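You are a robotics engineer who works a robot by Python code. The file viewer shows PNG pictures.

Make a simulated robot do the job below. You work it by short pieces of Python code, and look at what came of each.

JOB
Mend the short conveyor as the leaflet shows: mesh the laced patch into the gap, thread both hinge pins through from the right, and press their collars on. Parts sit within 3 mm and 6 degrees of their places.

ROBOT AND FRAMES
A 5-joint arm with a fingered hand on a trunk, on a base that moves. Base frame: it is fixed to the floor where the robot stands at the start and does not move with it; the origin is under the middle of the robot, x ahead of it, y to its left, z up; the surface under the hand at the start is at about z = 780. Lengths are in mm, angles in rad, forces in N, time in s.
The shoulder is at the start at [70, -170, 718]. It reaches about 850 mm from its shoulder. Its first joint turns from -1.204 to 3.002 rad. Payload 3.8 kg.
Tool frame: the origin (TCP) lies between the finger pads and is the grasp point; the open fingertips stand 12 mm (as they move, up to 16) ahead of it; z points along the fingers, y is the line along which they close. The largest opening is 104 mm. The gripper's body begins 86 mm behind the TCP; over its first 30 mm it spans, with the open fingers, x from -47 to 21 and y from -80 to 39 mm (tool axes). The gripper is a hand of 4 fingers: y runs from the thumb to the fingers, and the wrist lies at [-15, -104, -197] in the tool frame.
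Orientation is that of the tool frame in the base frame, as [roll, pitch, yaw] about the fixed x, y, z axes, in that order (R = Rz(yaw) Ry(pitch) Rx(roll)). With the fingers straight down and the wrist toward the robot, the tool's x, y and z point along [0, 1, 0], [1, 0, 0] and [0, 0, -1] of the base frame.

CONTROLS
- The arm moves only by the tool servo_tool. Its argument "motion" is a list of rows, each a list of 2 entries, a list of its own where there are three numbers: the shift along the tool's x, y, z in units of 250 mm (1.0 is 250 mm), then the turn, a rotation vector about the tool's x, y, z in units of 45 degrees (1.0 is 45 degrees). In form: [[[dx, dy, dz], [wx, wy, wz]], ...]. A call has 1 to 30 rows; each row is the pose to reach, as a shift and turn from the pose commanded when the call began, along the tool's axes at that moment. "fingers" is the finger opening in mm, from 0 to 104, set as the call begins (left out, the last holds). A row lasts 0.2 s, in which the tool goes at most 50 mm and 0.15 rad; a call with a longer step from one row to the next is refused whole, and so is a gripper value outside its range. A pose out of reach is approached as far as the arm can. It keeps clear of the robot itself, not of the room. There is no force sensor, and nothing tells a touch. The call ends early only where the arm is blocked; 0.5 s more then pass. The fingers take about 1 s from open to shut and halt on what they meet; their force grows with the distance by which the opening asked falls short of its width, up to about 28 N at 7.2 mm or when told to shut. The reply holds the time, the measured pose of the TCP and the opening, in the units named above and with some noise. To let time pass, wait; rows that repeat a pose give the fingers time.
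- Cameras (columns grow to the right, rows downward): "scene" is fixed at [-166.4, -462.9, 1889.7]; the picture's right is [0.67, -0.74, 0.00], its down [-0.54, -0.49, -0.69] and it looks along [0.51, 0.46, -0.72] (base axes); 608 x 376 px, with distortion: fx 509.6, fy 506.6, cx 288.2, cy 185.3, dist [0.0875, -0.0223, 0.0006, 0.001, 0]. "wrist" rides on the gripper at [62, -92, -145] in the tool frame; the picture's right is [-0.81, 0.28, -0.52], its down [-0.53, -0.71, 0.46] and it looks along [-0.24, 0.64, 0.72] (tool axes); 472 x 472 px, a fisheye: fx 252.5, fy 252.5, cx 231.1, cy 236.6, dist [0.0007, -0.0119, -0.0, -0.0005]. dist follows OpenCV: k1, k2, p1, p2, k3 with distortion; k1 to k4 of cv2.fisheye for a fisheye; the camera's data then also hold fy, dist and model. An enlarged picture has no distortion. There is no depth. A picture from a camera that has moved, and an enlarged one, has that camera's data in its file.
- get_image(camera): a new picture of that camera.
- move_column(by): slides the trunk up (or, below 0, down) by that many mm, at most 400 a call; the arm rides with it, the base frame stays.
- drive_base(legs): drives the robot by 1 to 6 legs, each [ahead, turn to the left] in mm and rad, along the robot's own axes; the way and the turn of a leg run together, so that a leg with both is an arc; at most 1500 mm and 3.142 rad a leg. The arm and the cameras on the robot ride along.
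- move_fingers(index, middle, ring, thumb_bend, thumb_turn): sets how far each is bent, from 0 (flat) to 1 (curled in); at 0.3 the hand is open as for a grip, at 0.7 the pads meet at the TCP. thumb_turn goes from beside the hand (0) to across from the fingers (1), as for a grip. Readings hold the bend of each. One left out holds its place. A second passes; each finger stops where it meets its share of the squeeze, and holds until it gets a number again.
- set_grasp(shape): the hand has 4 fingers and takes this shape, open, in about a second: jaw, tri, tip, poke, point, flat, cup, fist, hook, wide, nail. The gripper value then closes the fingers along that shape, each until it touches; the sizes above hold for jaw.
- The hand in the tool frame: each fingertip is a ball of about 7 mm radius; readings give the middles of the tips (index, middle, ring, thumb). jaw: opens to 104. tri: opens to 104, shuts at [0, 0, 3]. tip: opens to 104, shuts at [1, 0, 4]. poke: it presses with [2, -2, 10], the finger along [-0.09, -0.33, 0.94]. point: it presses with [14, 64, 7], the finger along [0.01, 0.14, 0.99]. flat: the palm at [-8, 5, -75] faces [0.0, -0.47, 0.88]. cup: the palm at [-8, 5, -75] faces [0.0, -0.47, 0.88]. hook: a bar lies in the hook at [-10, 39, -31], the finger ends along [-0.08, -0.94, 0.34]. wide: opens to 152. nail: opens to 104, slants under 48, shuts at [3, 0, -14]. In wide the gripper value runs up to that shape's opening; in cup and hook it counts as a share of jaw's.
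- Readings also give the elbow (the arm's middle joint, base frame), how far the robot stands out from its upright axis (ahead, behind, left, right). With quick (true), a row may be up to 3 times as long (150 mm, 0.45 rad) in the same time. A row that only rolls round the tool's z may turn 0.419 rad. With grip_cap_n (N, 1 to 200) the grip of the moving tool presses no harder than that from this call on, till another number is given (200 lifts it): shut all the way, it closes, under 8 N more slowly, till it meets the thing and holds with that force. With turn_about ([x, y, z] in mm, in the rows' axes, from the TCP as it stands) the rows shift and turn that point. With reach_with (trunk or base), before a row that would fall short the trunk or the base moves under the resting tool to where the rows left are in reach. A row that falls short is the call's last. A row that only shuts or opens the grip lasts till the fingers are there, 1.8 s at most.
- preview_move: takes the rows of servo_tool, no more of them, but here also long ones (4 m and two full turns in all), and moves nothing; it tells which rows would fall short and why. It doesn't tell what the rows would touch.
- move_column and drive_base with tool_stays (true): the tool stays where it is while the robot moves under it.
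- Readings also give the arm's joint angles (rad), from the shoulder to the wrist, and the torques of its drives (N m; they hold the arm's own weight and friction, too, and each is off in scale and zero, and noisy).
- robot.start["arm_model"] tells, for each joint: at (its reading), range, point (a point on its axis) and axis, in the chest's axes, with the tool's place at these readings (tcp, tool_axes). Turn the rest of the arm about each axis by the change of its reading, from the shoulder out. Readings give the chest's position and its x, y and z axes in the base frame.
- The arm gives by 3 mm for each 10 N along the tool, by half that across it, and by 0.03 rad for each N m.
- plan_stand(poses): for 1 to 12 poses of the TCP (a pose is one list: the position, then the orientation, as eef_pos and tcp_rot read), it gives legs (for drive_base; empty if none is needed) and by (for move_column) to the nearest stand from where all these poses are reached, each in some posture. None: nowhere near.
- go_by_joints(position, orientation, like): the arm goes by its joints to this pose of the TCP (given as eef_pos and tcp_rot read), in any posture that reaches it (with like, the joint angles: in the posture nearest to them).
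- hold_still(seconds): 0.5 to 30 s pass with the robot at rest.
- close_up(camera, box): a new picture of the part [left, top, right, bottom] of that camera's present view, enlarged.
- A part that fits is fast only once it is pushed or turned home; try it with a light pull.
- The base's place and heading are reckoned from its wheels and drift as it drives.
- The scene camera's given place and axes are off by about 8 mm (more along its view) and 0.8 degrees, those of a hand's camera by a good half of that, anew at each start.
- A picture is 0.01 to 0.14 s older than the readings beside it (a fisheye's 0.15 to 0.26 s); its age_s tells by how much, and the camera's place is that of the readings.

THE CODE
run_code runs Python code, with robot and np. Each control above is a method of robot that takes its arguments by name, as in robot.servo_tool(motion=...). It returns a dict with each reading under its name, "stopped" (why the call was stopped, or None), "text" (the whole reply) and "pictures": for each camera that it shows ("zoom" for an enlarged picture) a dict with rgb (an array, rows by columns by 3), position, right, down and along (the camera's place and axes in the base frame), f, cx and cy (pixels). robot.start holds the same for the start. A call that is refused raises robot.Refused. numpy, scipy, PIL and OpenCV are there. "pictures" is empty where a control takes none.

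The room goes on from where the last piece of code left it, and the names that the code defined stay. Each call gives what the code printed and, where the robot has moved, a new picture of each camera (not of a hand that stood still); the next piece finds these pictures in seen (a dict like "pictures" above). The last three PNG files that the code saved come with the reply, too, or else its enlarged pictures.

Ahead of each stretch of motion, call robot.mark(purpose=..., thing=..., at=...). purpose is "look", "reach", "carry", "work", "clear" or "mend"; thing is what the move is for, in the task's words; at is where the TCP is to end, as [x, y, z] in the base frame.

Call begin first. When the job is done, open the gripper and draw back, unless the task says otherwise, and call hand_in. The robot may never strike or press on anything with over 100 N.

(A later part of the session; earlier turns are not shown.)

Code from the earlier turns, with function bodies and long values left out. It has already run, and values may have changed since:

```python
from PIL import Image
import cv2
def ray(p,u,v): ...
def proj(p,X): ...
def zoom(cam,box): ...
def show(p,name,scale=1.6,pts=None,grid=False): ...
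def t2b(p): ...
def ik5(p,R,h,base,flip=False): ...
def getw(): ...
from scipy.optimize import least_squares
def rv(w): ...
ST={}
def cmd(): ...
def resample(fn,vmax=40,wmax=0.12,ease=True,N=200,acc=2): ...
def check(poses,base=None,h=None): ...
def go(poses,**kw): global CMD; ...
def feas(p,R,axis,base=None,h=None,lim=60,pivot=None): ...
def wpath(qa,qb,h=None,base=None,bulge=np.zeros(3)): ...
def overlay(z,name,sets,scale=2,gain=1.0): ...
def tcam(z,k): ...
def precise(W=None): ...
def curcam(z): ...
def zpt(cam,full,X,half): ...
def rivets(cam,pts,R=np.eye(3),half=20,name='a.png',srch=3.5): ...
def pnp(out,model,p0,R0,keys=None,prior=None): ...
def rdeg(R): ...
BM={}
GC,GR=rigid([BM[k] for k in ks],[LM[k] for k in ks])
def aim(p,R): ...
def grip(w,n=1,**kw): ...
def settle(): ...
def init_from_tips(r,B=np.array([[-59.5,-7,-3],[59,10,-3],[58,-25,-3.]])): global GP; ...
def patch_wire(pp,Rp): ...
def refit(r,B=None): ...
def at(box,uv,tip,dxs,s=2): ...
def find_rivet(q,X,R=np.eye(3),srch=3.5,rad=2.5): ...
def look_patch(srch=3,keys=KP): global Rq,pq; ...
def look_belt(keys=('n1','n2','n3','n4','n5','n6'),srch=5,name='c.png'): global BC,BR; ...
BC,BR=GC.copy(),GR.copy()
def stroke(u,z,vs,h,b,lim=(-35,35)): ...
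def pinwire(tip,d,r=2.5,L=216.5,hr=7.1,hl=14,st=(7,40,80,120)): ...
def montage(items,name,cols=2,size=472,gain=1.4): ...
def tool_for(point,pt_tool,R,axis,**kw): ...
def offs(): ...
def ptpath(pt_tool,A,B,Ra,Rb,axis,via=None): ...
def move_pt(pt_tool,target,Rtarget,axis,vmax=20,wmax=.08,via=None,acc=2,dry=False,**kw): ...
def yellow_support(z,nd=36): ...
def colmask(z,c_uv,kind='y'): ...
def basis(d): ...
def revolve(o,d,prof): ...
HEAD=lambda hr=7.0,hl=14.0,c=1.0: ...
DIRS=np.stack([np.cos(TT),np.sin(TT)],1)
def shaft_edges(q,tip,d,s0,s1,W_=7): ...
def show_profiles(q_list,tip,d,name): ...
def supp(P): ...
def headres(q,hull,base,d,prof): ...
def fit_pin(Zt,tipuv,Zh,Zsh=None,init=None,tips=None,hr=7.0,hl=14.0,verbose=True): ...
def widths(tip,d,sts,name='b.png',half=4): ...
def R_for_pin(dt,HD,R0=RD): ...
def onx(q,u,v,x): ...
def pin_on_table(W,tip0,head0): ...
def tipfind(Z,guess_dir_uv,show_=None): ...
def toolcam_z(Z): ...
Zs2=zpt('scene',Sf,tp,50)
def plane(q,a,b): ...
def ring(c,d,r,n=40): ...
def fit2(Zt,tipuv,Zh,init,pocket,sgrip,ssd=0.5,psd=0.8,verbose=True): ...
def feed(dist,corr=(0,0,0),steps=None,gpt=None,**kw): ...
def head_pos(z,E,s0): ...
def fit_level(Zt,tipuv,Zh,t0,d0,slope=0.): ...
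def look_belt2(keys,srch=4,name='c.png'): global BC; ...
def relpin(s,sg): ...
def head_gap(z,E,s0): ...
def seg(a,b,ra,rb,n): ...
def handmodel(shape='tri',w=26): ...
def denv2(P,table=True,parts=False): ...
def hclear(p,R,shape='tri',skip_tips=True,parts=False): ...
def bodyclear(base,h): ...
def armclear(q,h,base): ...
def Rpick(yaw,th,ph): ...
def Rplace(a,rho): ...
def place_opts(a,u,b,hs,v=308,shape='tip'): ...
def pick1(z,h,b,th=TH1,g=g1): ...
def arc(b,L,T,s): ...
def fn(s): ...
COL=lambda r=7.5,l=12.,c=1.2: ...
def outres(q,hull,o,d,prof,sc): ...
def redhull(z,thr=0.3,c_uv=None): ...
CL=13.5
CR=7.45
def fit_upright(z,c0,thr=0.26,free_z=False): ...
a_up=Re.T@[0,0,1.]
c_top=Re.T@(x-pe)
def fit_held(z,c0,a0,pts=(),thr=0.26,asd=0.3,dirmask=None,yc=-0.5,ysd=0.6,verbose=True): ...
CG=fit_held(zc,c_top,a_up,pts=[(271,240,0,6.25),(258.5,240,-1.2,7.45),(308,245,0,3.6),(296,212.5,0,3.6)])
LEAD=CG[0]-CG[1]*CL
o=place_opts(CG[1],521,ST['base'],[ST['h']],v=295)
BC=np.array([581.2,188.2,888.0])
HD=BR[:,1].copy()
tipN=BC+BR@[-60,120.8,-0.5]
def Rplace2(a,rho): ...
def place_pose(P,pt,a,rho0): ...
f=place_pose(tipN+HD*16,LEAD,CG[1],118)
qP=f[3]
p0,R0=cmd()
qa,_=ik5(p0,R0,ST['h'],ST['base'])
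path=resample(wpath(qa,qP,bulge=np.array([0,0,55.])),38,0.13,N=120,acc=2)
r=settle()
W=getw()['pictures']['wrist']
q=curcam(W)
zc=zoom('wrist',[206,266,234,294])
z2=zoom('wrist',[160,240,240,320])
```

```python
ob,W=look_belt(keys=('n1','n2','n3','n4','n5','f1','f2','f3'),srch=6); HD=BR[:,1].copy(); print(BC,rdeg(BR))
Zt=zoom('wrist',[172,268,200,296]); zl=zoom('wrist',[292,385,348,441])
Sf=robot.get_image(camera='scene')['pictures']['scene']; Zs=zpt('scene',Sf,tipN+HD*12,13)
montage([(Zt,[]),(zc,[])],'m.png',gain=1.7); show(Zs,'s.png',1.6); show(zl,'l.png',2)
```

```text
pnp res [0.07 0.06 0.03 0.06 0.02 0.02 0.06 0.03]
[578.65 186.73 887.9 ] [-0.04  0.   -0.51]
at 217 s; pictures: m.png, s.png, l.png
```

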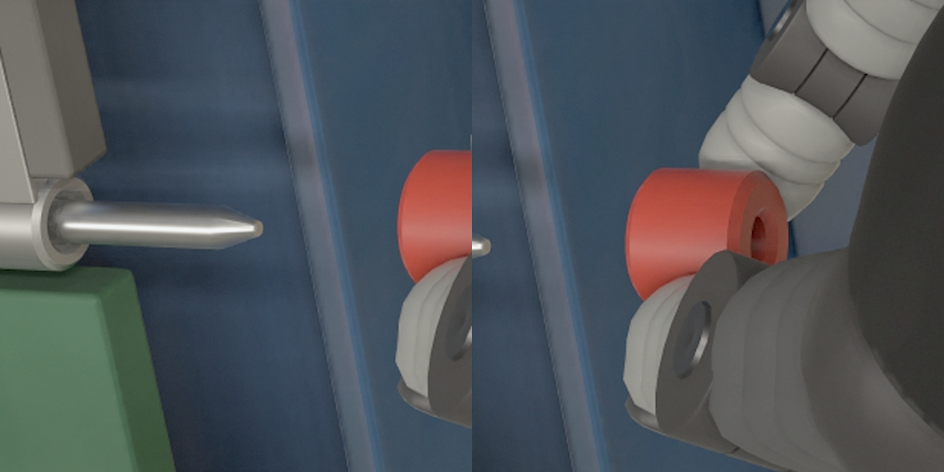

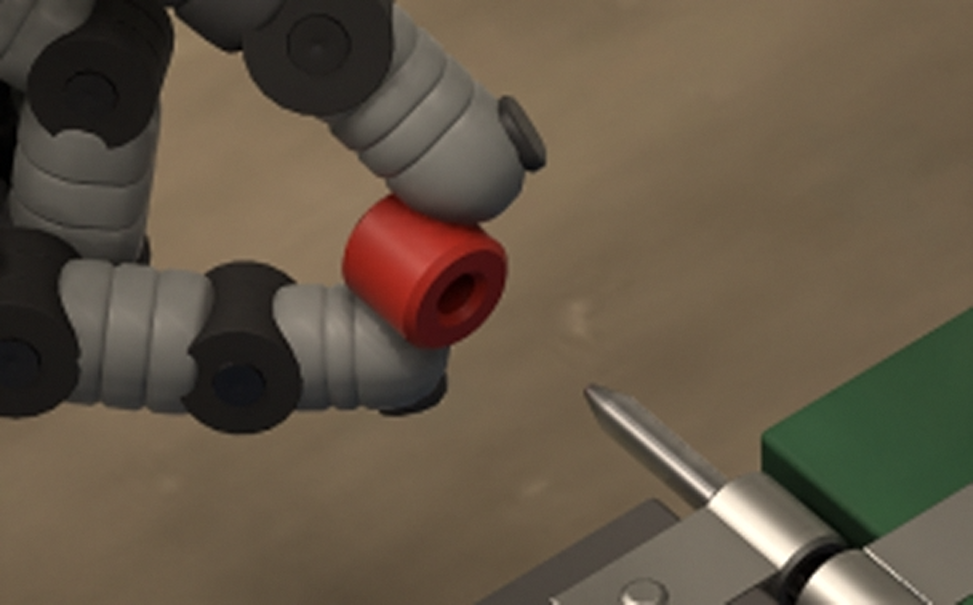

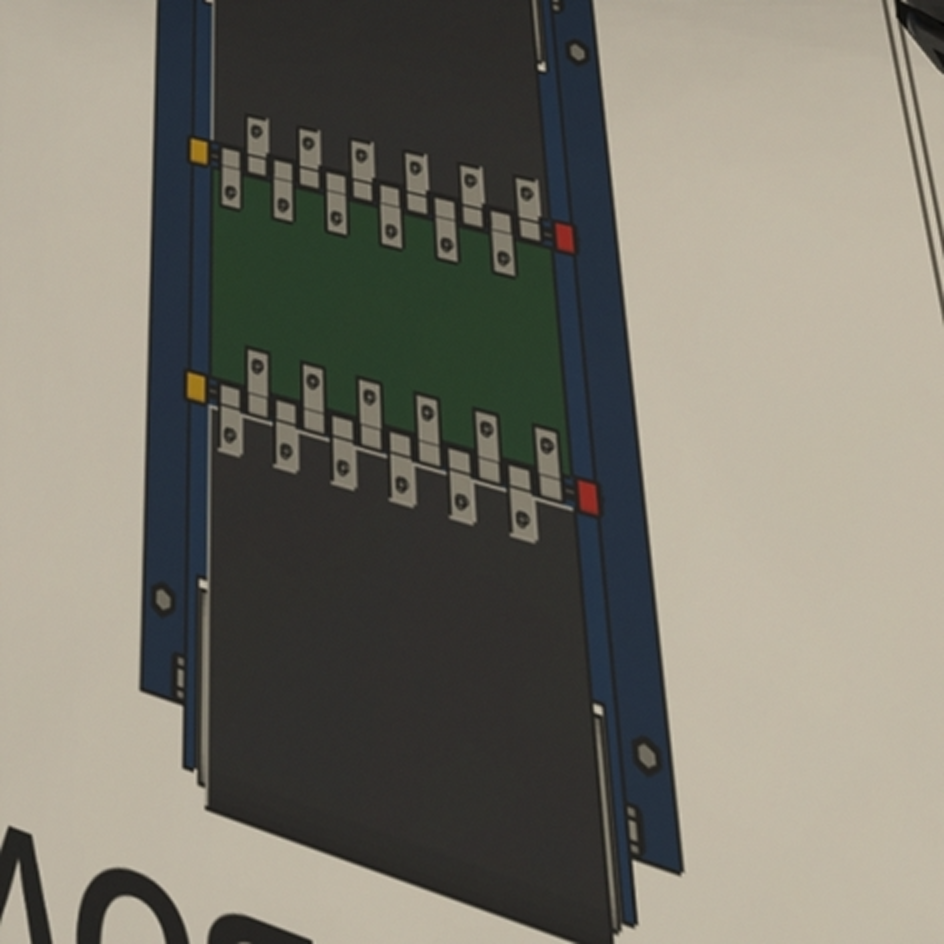

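```python
px=np.array([(256,131),(308,144),(361,156),(415,168),(470,181),(527,193),(230,435),(286,451),(343,468),(401,485),(461,502),(522,519)],float)
mm=np.array([(s_,-78) for s_ in range(-72,89,32)]+[(s_,78) for s_ in range(-88,73,32)],float)
Hh,_=cv2.findHomography(px,mm); tr=lambda P:cv2.perspectiveTransform(np.array([P],float),Hh)[0]
print(np.abs(tr(px)-mm).max()); print(tr([(199,151),(196,387),(565,238),(588,497)]))
S_=np.array([[4,0,520],[0,4,360],[0,0,1.]])@Hh@np.diag([2,2,1.])@np.array([[1,0,.25],[0,1,.25],[0,0,1]])
im=cv2.warpPerspective(zl['rgb'],S_,(1040,720),flags=cv2.INTER_CUBIC)
for s_ in (-115,-101,101,115): cv2.line(im,(int(520+4*s_),0),(int(520+4*s_),720),(255,0,255),1)
Image.fromarray(im).save('l.png')
def pin_tip_rel(Zt,uv,u0):
    q=curcam(Zt); o,d=ray(q,*uv); o=BR.T@(o-BC); d=BR.T@d; P=o+d*(-0.6-o[2])/d[2]; print('tip in belt frame (z=-0.6)',P); return BC+BR@P
tipN=pin_tip_rel(Zt,(261,230),-60)
CG=fit_held(zc,*CG,pts=[(270,238,0,6.25),(256,238,-1.2,7.45),(305,240,0,3.6),(293,208,0,3.6)]); LEAD=CG[0]-CG[1]*CL
pe,Re=precise(); print('wrist: lead rel tip',BR.T@(pe+Re@LEAD-tipN),'axis',BR.T@Re@CG[1])
qs=tcam(Zs,'s'); 
a_=proj(qs,tipN)[0]; b_=proj(qs,pe+Re@LEAD)[0]; print('scene predicted diff',(b_-a_)*1.6,'seen',np.array([460-589,291-390]), 'px/mm',1.6*qs['f']/((tipN-qs['position'])@qs['along']))
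overlay(Zs,'s.png',[(qs,revolve(pe+Re@CG[0],Re@CG[1],COL(CR,CL)+[(-CL,3.6)]),(0,255,0)),(qs,[tipN-HD*k for k in range(0,25,2)],(255,0,255))],scale=1.6)
```

```text
0.3832250828847492
[[-107.67  -60.38]
 [-108.1    59.93]
 [ 107.54  -59.8 ]
 [ 107.69   59.75]]
tip in belt frame (z=-0.6) [-59.17 120.27  -0.6 ]
top [-1.08  0.89  0.46] axis [-0.66  0.03 -0.75] turned deg 1.3 cost 3.5 sd [0.31 0.56 0.86] [0.7  0.62]
wrist: lead rel tip [-1.75 20.22 -0.44] axis [ 0.02  1.   -0.01]
scene predicted diff [-125.19  -87.76] seen [-129  -99] px/mm 9.01019957147108
at 217 s; pictures: l.png, s.png
```

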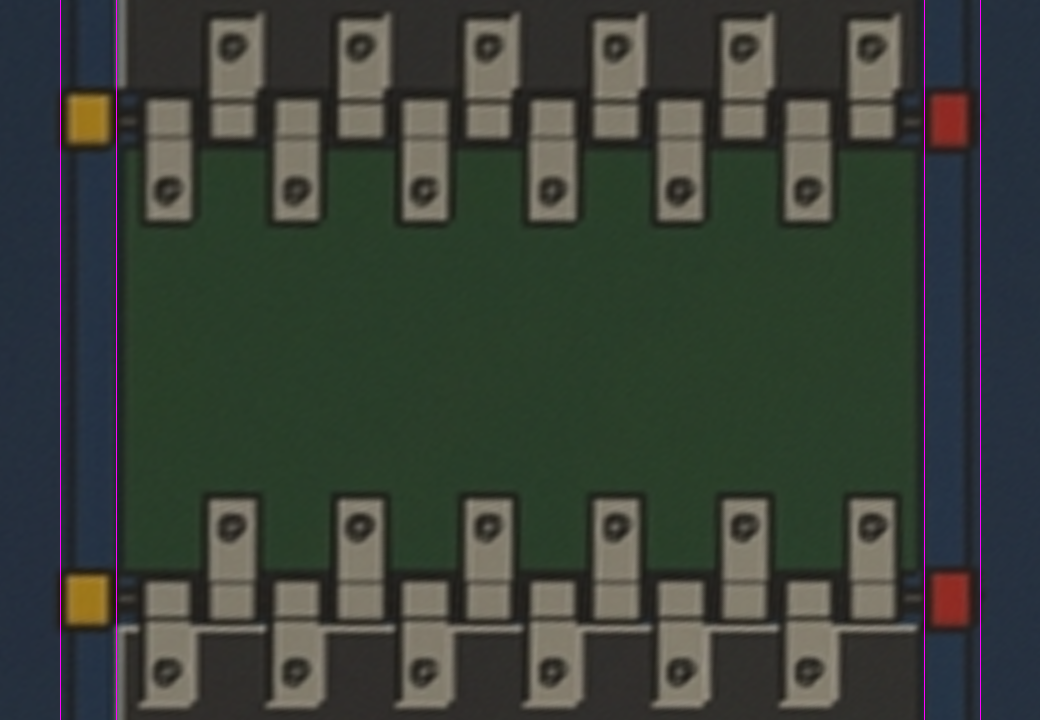

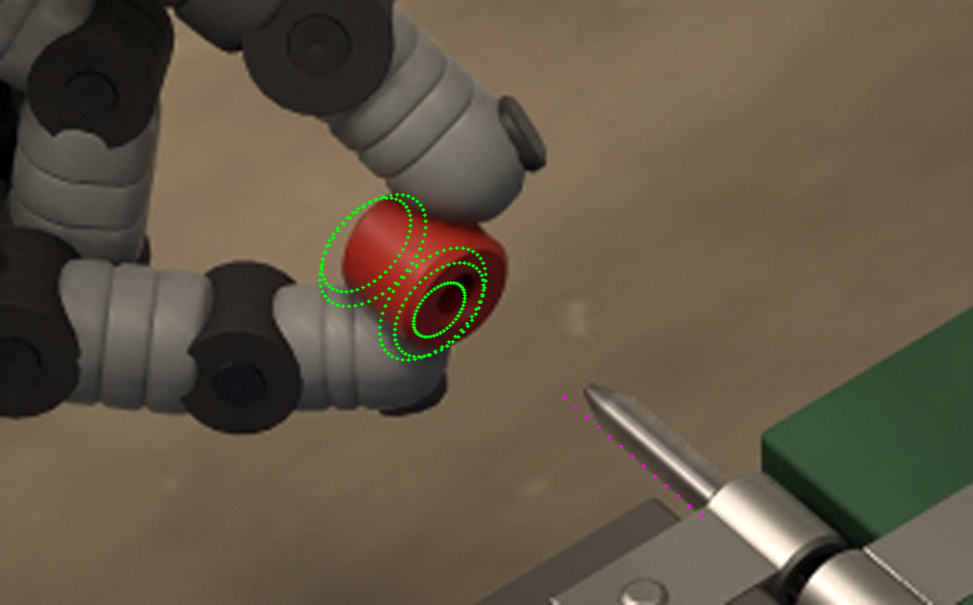

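```python
robot.mark(purpose='work',thing='collar',at=[float(v) for v in t2b(ST['p']-HD*37)])
r=feed(0,(1.5,0,-0.6),[-3,-9,-15,-18.5],gpt=LEAD); r=settle(); print(r['fingertips'],r['finger_gap'])
def look_collar(name='m.png',keys=('n1','n2','n3','n4','n5','f1','f2','f3'),u0=-60):
    global HD,Zw,Zs,Zs2
    ob,W=look_belt(keys=keys,srch=5); HD=BR[:,1].copy()
    Zw=zoom('wrist',[190,258,238,306]); Sf=robot.get_image(camera='scene')['pictures']['scene']
    o=GC+GR@[u0,112,0]; Zs=zpt('scene',Sf,o,12); Zs2=zpt('scene',Sf,GC+GR@[u0,-103,0],12)
    a=cv2.resize(Zw['rgb'],(754,754),interpolation=cv2.INTER_CUBIC); b=np.vstack([cv2.resize(z['rgb'],(608,377)) for z in (Zs,Zs2)])
    Image.fromarray((255*(np.hstack([a,b])/255.)**(1/1.4)).astype(np.uint8)).save(name)
look_collar()
pe,Re=precise(); print('lead in belt frame',BR.T@(pe+Re@LEAD-BC),'axis',BR.T@Re@CG[1])
```

```text
rows 4 max res 0.0000 min margin 0.20 min clear 89
t 218.2 at [520.38 322.22 885.9 ] err [-1.45  2.1  -4.04] rot err [0.71 0.35 0.21] gap 4.8
[[1.2, 12.3, 5.2], [-8.0, -2.9, -53.5], [-25.1, -5.9, -61.7], [-0.5, -13.5, 3.6]] 4.8
pnp res [0.06 0.07 0.04 0.04 0.08 0.05 0.03 0.02]
lead in belt frame [-61.79 121.84  -2.23] axis [ 0.01  1.   -0.  ]
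at 219 s; pictures: scene, wrist, c.png, m.png
```

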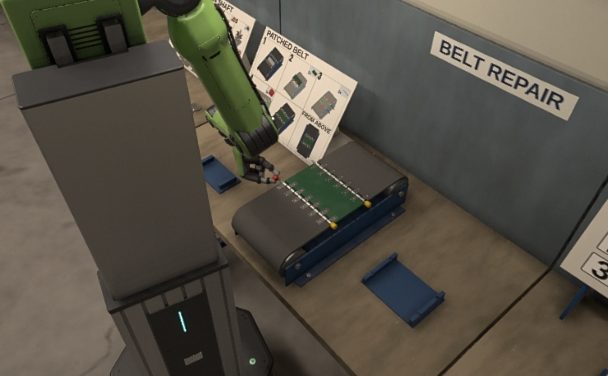

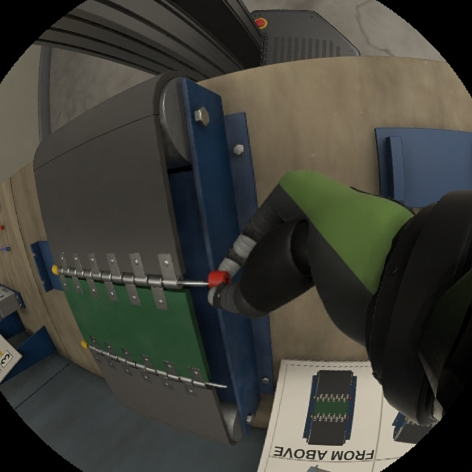

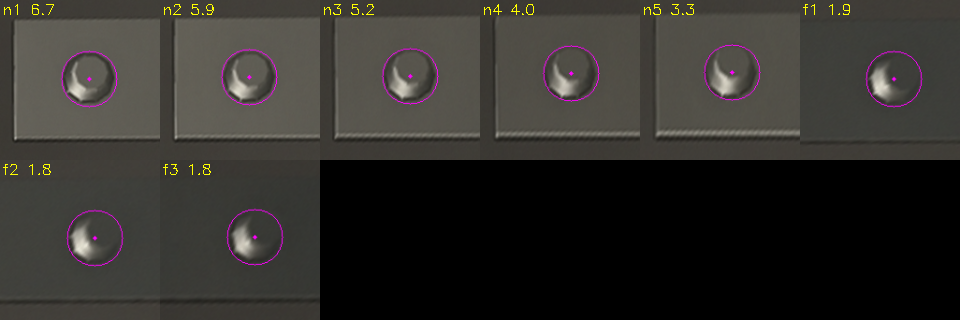

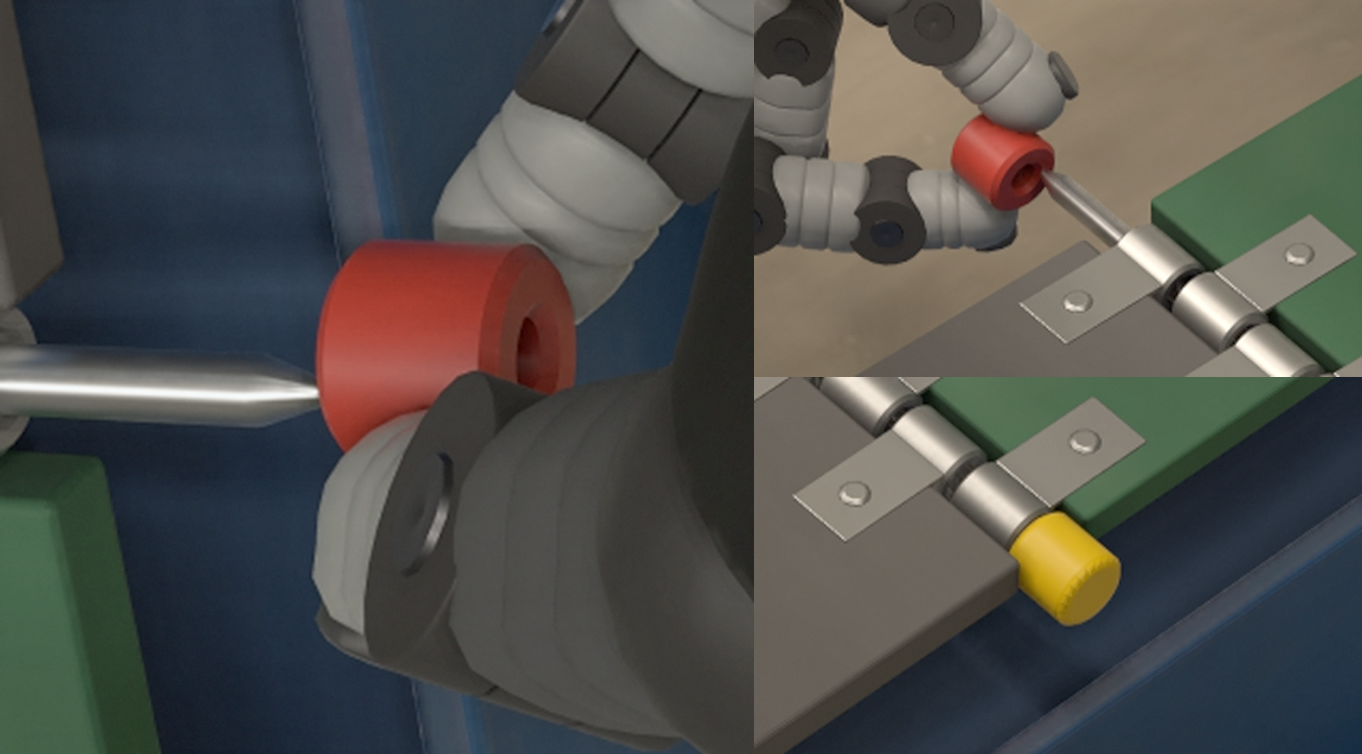

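```python
r=feed(0,(2.4,0,1.6),[0.],gpt=LEAD); r=settle(); print(r['fingertips'],r['finger_gap'])
look_collar()
pe,Re=precise(); print('lead in belt frame',BR.T@(pe+Re@LEAD-BC),'axis',BR.T@Re@CG[1])
```

```text
rows 1 max res 0.0000 min margin 0.22 min clear 90
t 219.3 at [522.04 321.83 889.2 ] err [-2.12  1.78 -2.34] rot err [0.36 0.45 0.02] gap 4.8
[[1.2, 12.3, 5.2], [-8.0, -2.9, -53.5], [-25.1, -5.9, -61.7], [-0.5, -13.5, 3.6]] 4.8
pnp res [0.05 0.02 0.04 0.01 0.03 0.07 0.02 0.06]
lead in belt frame [-59.45 121.69   0.19] axis [ 0.01  1.   -0.01]
at 220 s; pictures: scene, wrist, c.png, m.png
```

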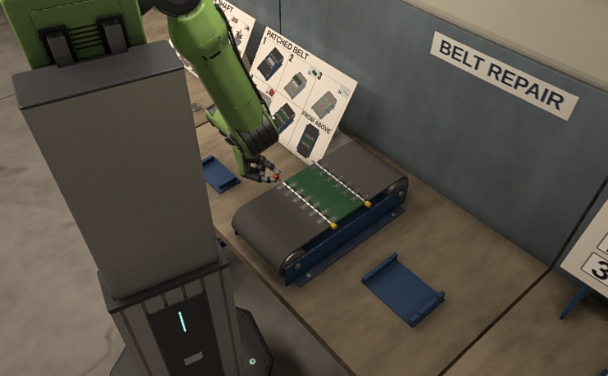

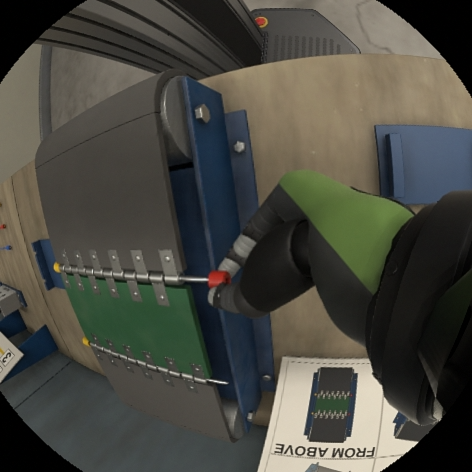

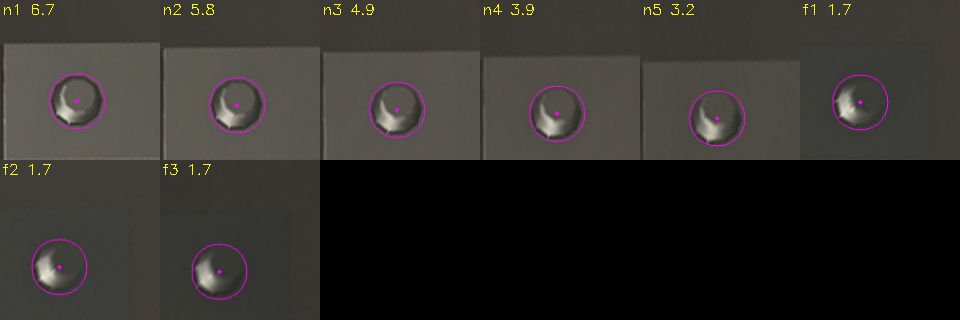

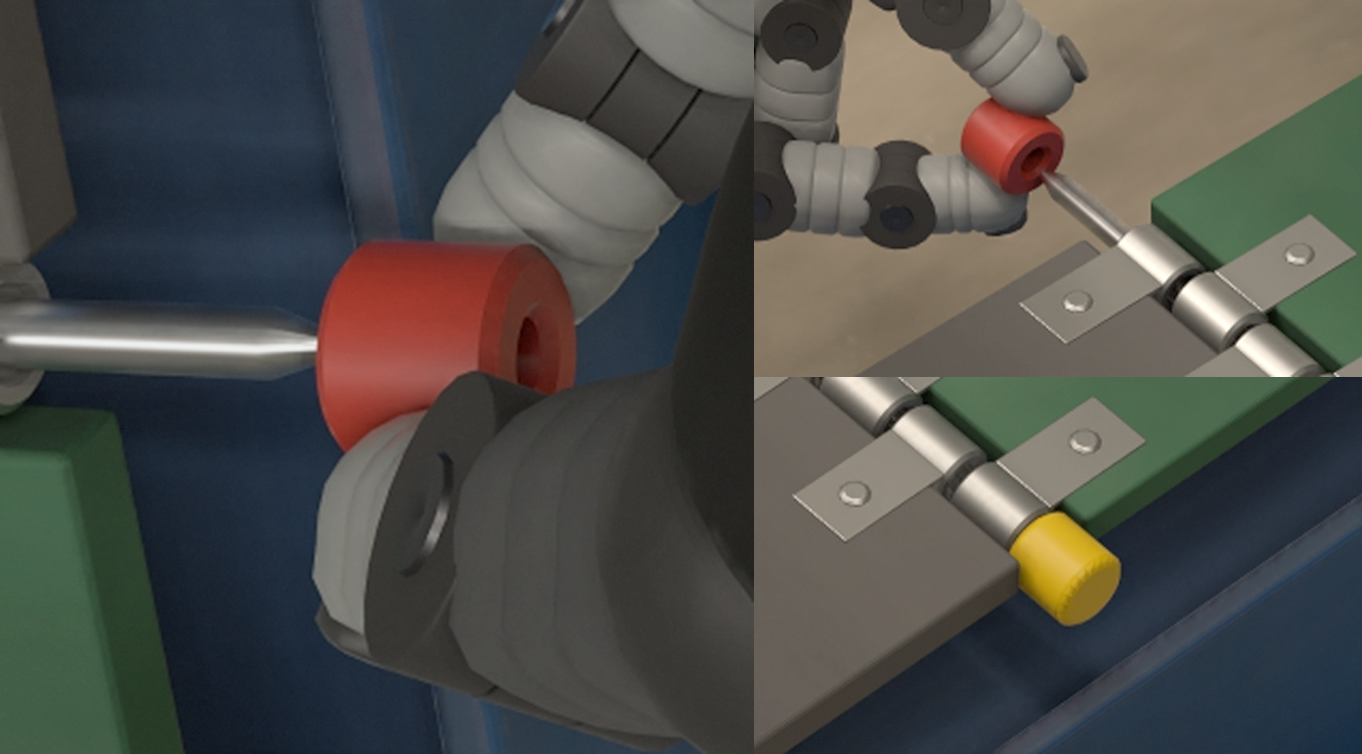

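```python
r=feed(0,(0.6,0,-0.2),[-2.5,-5,-7,-9],gpt=LEAD); r=settle(); print(r['fingertips'],r['finger_gap'])
look_collar()
pe,Re=precise(); print('lead in belt frame',BR.T@(pe+Re@LEAD-BC),'axis',BR.T@Re@CG[1])
```

```text
rows 4 max res 0.0000 min margin 0.22 min clear 82
t 221.1 at [522.59 315.24 887.9 ] err [-2.04  4.23 -3.44] rot err [ 0.47  0.32 -0.13] gap 6.9
[[1.2, 12.3, 5.2], [-8.0, -2.9, -53.5], [-25.1, -5.9, -61.7], [-0.2, -12.3, 3.2]] 6.9
pnp res [0.07 0.05 0.05 0.05 0.06 0.17 0.06 0.06]
lead in belt frame [-58.4  113.84   0.09] axis [ 0.02  1.   -0.  ]
at 222 s; pictures: scene, wrist, c.png, m.png
```

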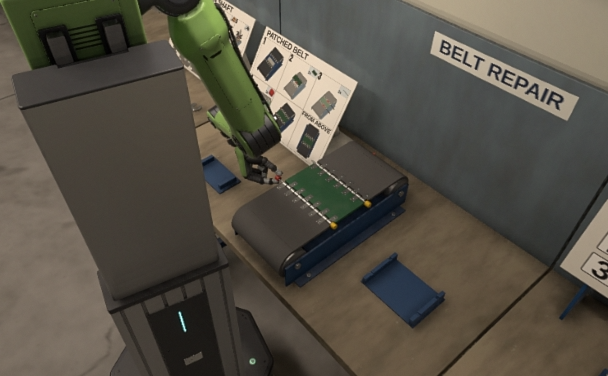

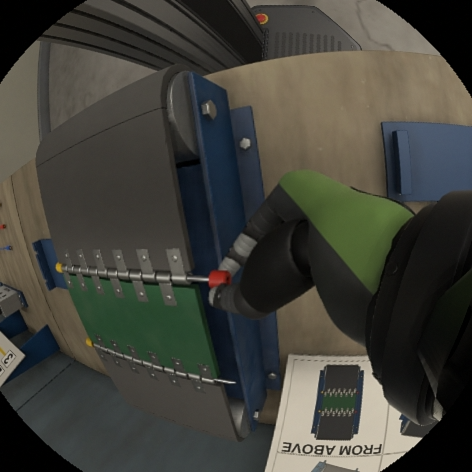

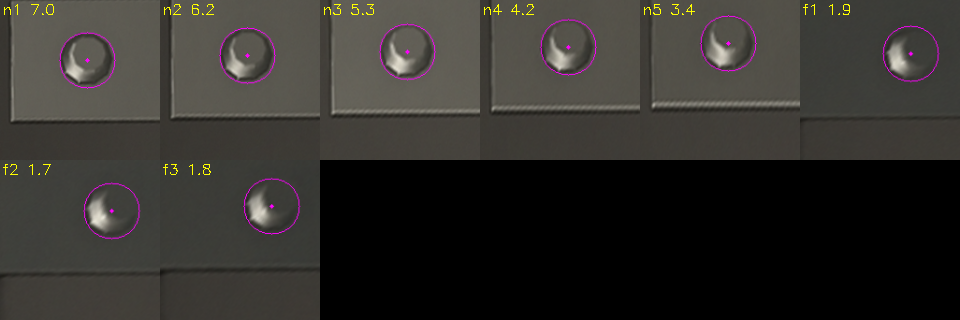

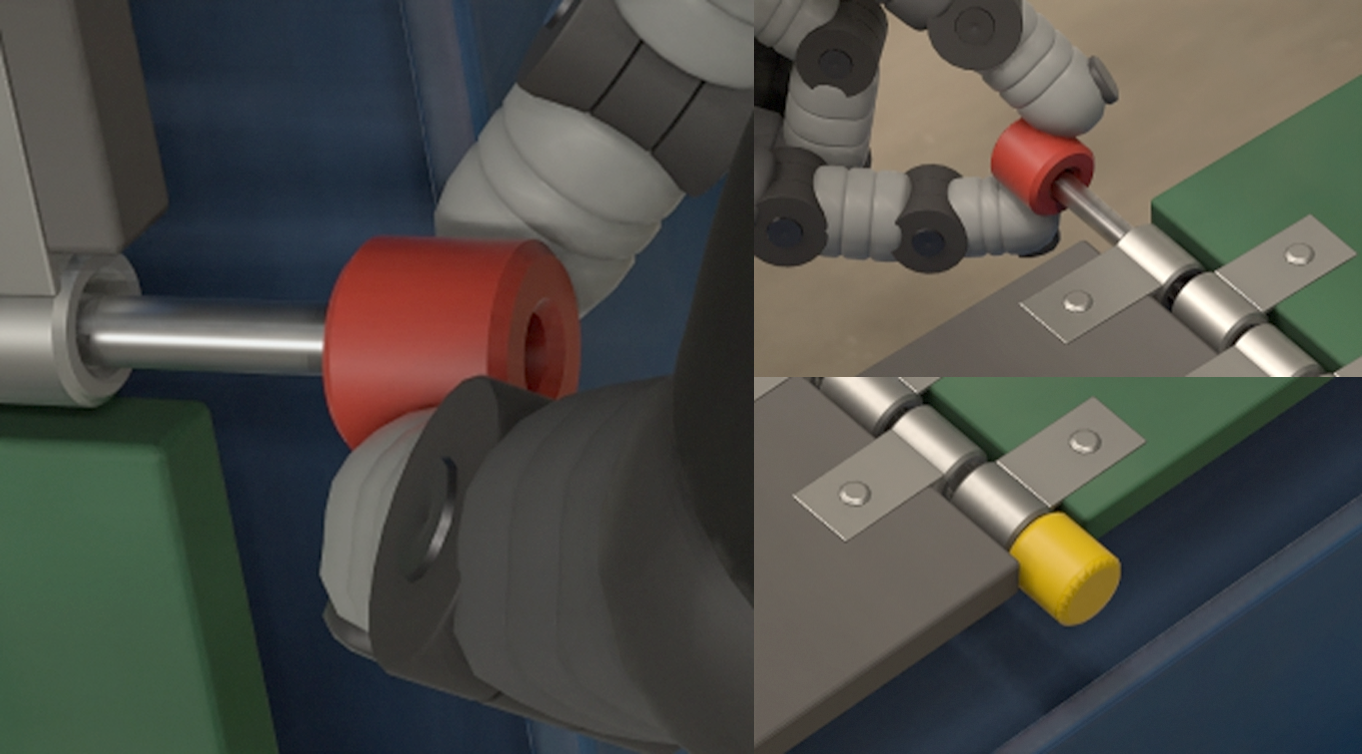

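```python
r=feed(0,(-0.4,0,-0.3),[-2.5,-5],gpt=LEAD); r=settle(); print(r['fingertips'],r['finger_gap'])
look_collar()
pe,Re=precise(); print('lead in belt frame',BR.T@(pe+Re@LEAD-BC),'axis',BR.T@Re@CG[1])
```

```text
rows 2 max res 0.0000 min margin 0.23 min clear 77
t 222.3 at [522.97 309.24 887.4 ] err [-1.18  3.25 -3.64] rot err [ 0.31  0.31 -0.15] gap 7.0
[[1.2, 12.3, 5.2], [-8.0, -2.9, -53.5], [-25.1, -5.9, -61.7], [-0.2, -12.3, 3.2]] 7.0
pnp res [0.08 0.06 0.05 0.01 0.08 0.11 0.05 0.06]
lead in belt frame [-58.57 108.38  -0.97] axis [ 0.01  1.   -0.01]
at 223 s; pictures: scene, wrist, c.png, m.png
```

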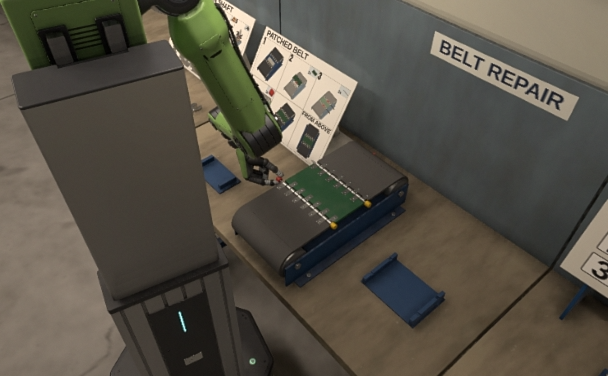

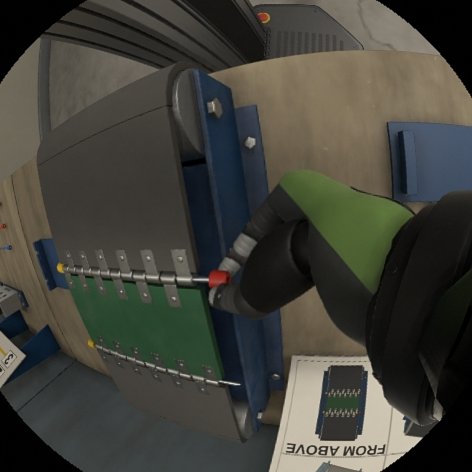

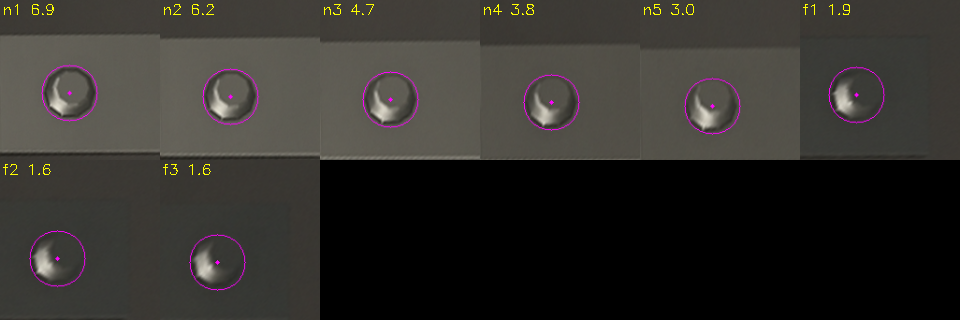

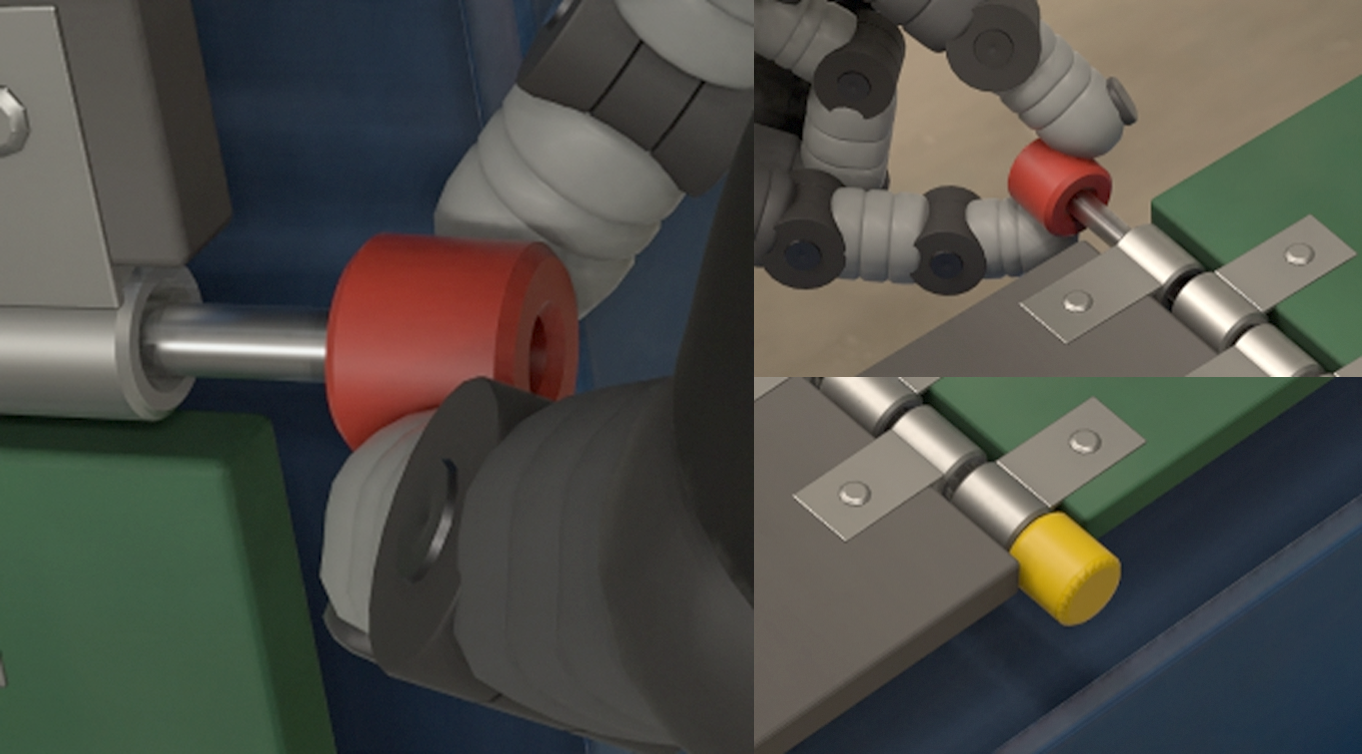

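```python
r=feed(0,(-0.4,0,0.3),[-2.5,-4.5],gpt=LEAD); r=settle(); print(r['fingertips'],r['finger_gap'])
look_collar()
pe,Re=precise(); print('lead in belt frame',BR.T@(pe+Re@LEAD-BC),'axis',BR.T@Re@CG[1])
```

```text
rows 2 max res 0.0000 min margin 0.24 min clear 74
t 223.3 at [520.29 305.77 888.6 ] err [-3.38  4.3  -2.73] rot err [ 0.39  0.44 -0.15] gap 7.0
[[1.2, 12.3, 5.2], [-8.0, -2.9, -53.5], [-25.1, -5.9, -61.7], [0.3, -13.2, 3.4]] 7.0
pnp res [0.07 0.02 0.04 0.03 0.07 0.08 0.04 0.04]
lead in belt frame [-59.45 105.07  -1.05] axis [ 0.01  1.   -0.01]
at 224 s; pictures: scene, wrist, c.png, m.png
```

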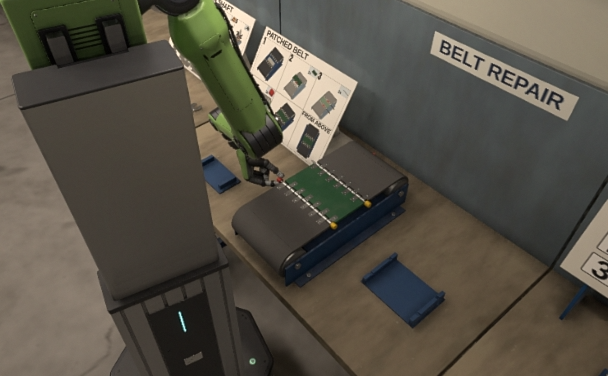

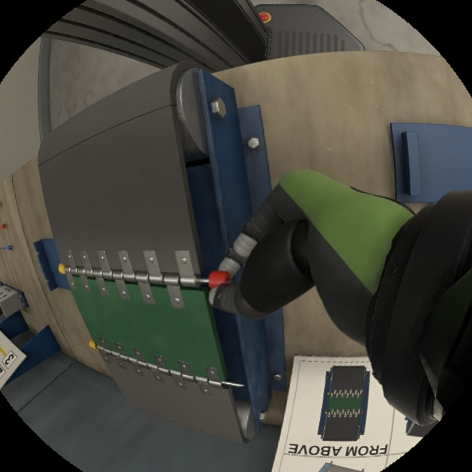

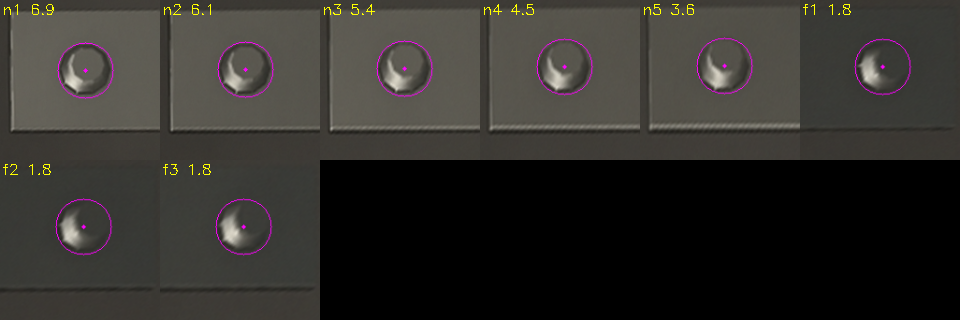

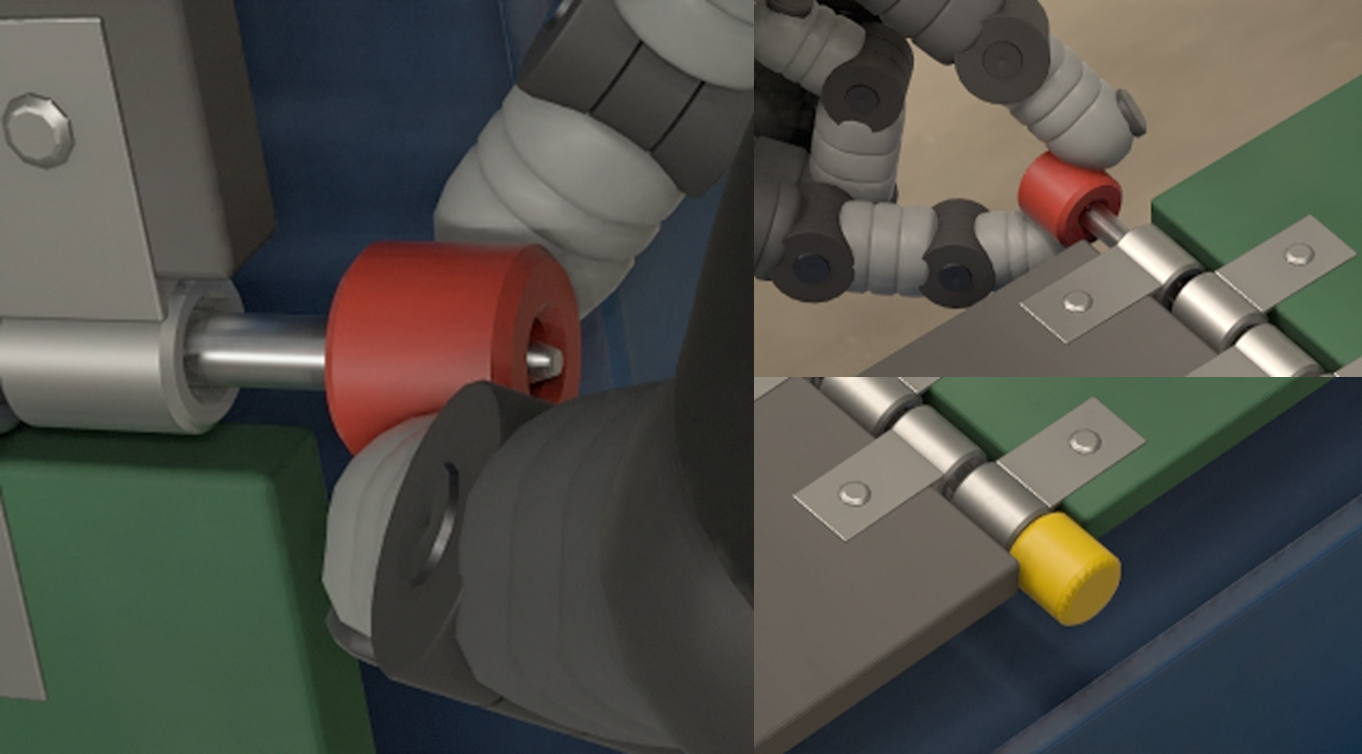

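```python
r=feed(0,(0,0,0.2),[-2.3,-4.6],gpt=LEAD); r=settle(); print(r['fingertips'],r['finger_gap'])
look_collar()
pe,Re=precise(); print('lead in belt frame',BR.T@(pe+Re@LEAD-BC),'axis',BR.T@Re@CG[1])
```

```text
rows 2 max res 0.0000 min margin 0.24 min clear 70
t 224.6 at [521.61 299.49 886.8 ] err [-1.98  2.65 -4.74] rot err [0.66 0.24 0.12] gap 7.0
[[1.2, 12.3, 5.2], [-8.0, -2.9, -53.5], [-25.1, -5.9, -61.7], [-0.3, -12.0, 2.2]] 7.0
pnp res [0.08 0.07 0.05 0.09 0.08 0.12 0.05 0.04]
lead in belt frame [-58.87  99.56  -0.71] axis [ 0.01  1.   -0.  ]
at 225 s; pictures: scene, wrist, c.png, m.png
```

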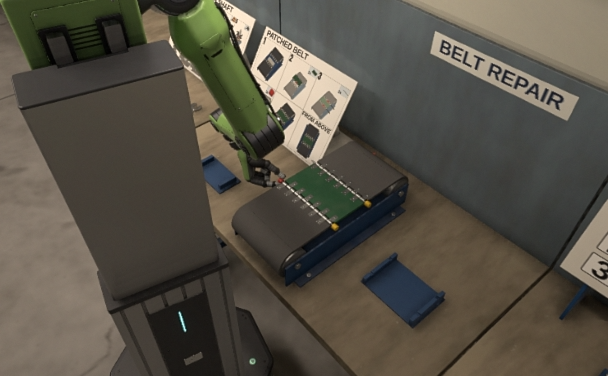

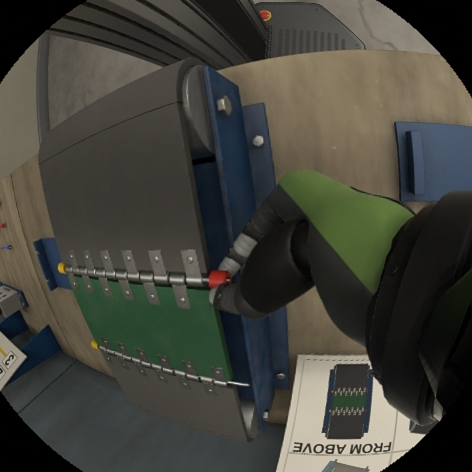

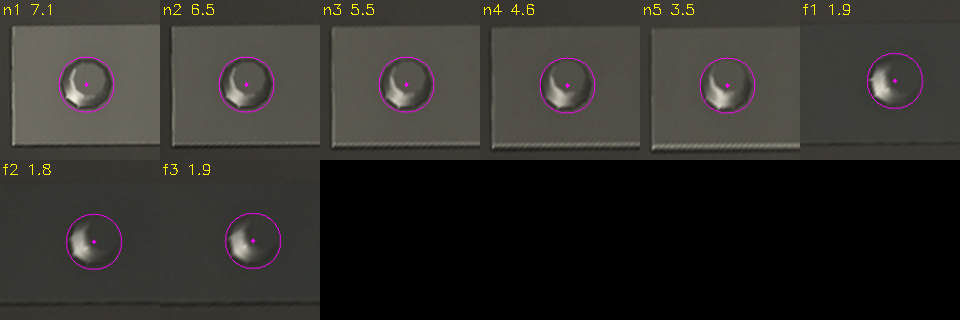

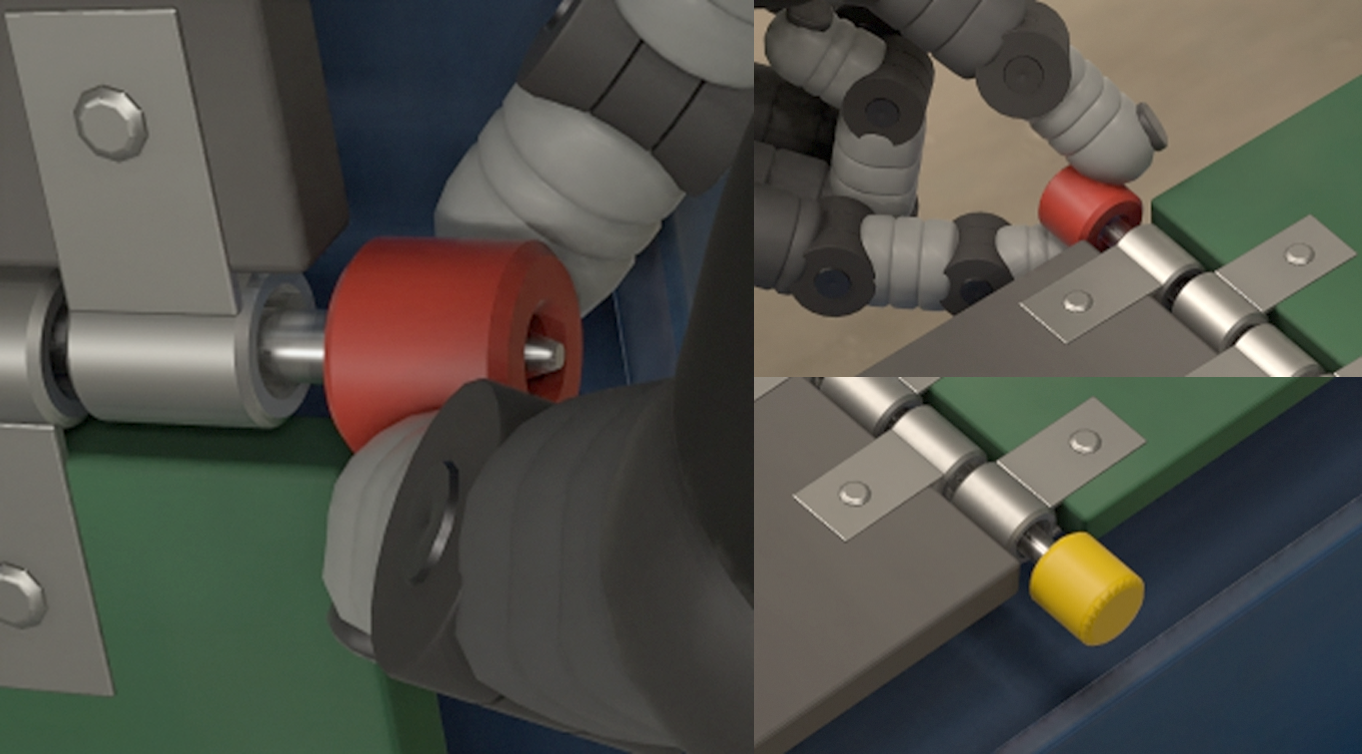

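```python
def scene_belt():
    ob,_=rivets('scene',{k:GC+GR@BM[k] for k in BM},srch=4,half=8,name='c.png')
    good=[k for k in ob if ob[k]['sc']>1.5]
    return pnp(ob,BM,GC,GR,good,prior=np.array([0,0,1.,3,3,.3]))
SC,SR=scene_belt(); print(SC,rdeg(SR))
def scene_head(u0):
    Sf=robot.get_image(camera='scene')['pictures']['scene']; E=SC+SR@[u0,0,0]; z=zpt('scene',Sf,E+SR@[0,-108,0],8); q=tcam(z,'s')
    hull=colmask(q,proj(q,E+SR@[0,-108,0])[0]); x=np.array([-101.,0,-.5]); w=1.; d=SR[:,1]
    def f(x,w): return np.concatenate([w*headres(q,hull,E+SR@[x[1],x[0],x[2]],d,HEAD(7,14))/0.3,[x[1]/0.7,(x[2]+.5)/0.3]])
    for it in range(5):
        x=least_squares(f,x,args=(w,)).x; hr=f(x,1.)[:-2]; w=np.where(hr>0,1/(1+(hr/(1.2 if it else 3))**2),1.)
    print('head front (s,u,z)',x,int((w>.5).sum())); return x
hn=scene_head(-60); hf=scene_head(60)
zc=zoom('wrist',[206,266,234,294])
CG=fit_held(zc,*CG,pts=[]); LEAD=CG[0]-CG[1]*CL
pe,Re=precise(); print('lead in belt frame',BR.T@(pe+Re@LEAD-BC),'rear',BR.T@(pe+Re@CG[0]-BC),'axis',BR.T@Re@CG[1])
overlay(zc,'a.png',[(toolcam_z(zc),revolve(*CG,COL(CR,CL)+[(0,3.6),(-1,2.6)]),(0,255,0))],gain=1.8)
```

```text
pnp res [0.07 0.09 0.14 0.05 0.06 0.03 0.06 0.07 0.11 0.13 0.04 0.07]
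[582.3  185.41 887.6 ] [ 0.09  0.07 -0.2 ]
head front (s,u,z) [-100.93    0.13   -0.51] 48
head front (s,u,z) [-99.7    0.35  -0.48] 47
top [-0.85 -0.04 -1.65] axis [-0.68  0.05 -0.73] turned deg 1.7 cost 1.3 sd [0.26 0.56 0.85] [1.32 1.62]
lead in belt frame [-60.06 100.99   1.17] rear [-59.64 114.48   0.85] axis [ 0.03  1.   -0.02]
at 225 s; pictures: c.png, a.png
```

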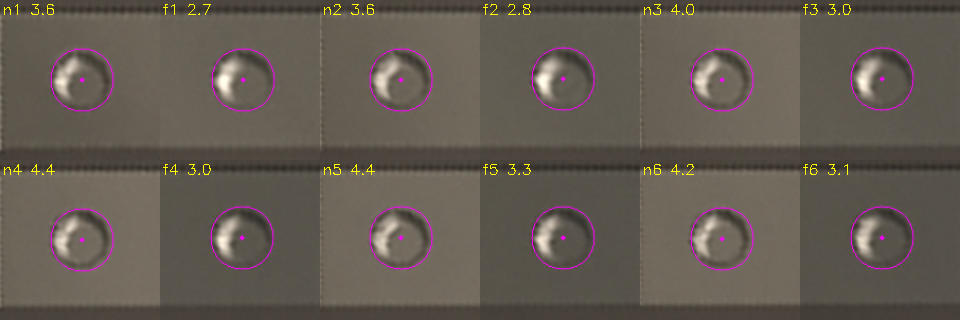

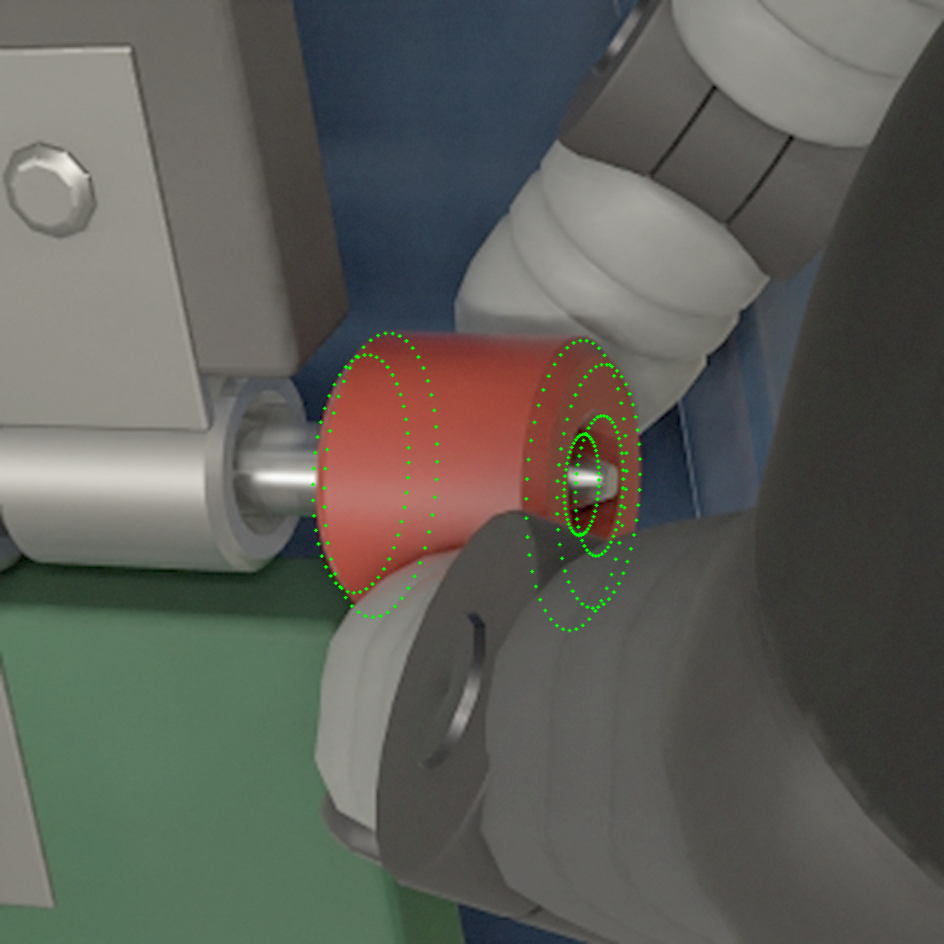

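```python
r=feed(0,(0,0,0),[2.0],gpt=LEAD); r=settle(); print(r['fingertips'],r['finger_gap'])
look_collar(); hn=scene_head(-60)
pe,Re=precise(); print('lead in belt frame',BR.T@(pe+Re@LEAD-BC))
```

```text
rows 1 max res 0.0000 min margin 0.24 min clear 72
t 225.7 at [521.18 302.76 887.9 ] err [-2.39  3.96 -3.64] rot err [0.66 0.14 0.01] gap 7.0
[[1.2, 12.3, 5.2], [-8.0, -2.9, -53.5], [-25.1, -5.9, -61.7], [-0.3, -12.0, 2.2]] 7.0
pnp res [0.07 0.06 0.01 0.04 0.05 0.08 0.06 0.08]
head front (s,u,z) [-99.09   0.16  -0.51] 48
lead in belt frame [-60.16 102.95   1.05]
at 226 s; pictures: scene, wrist, c.png, m.png
```

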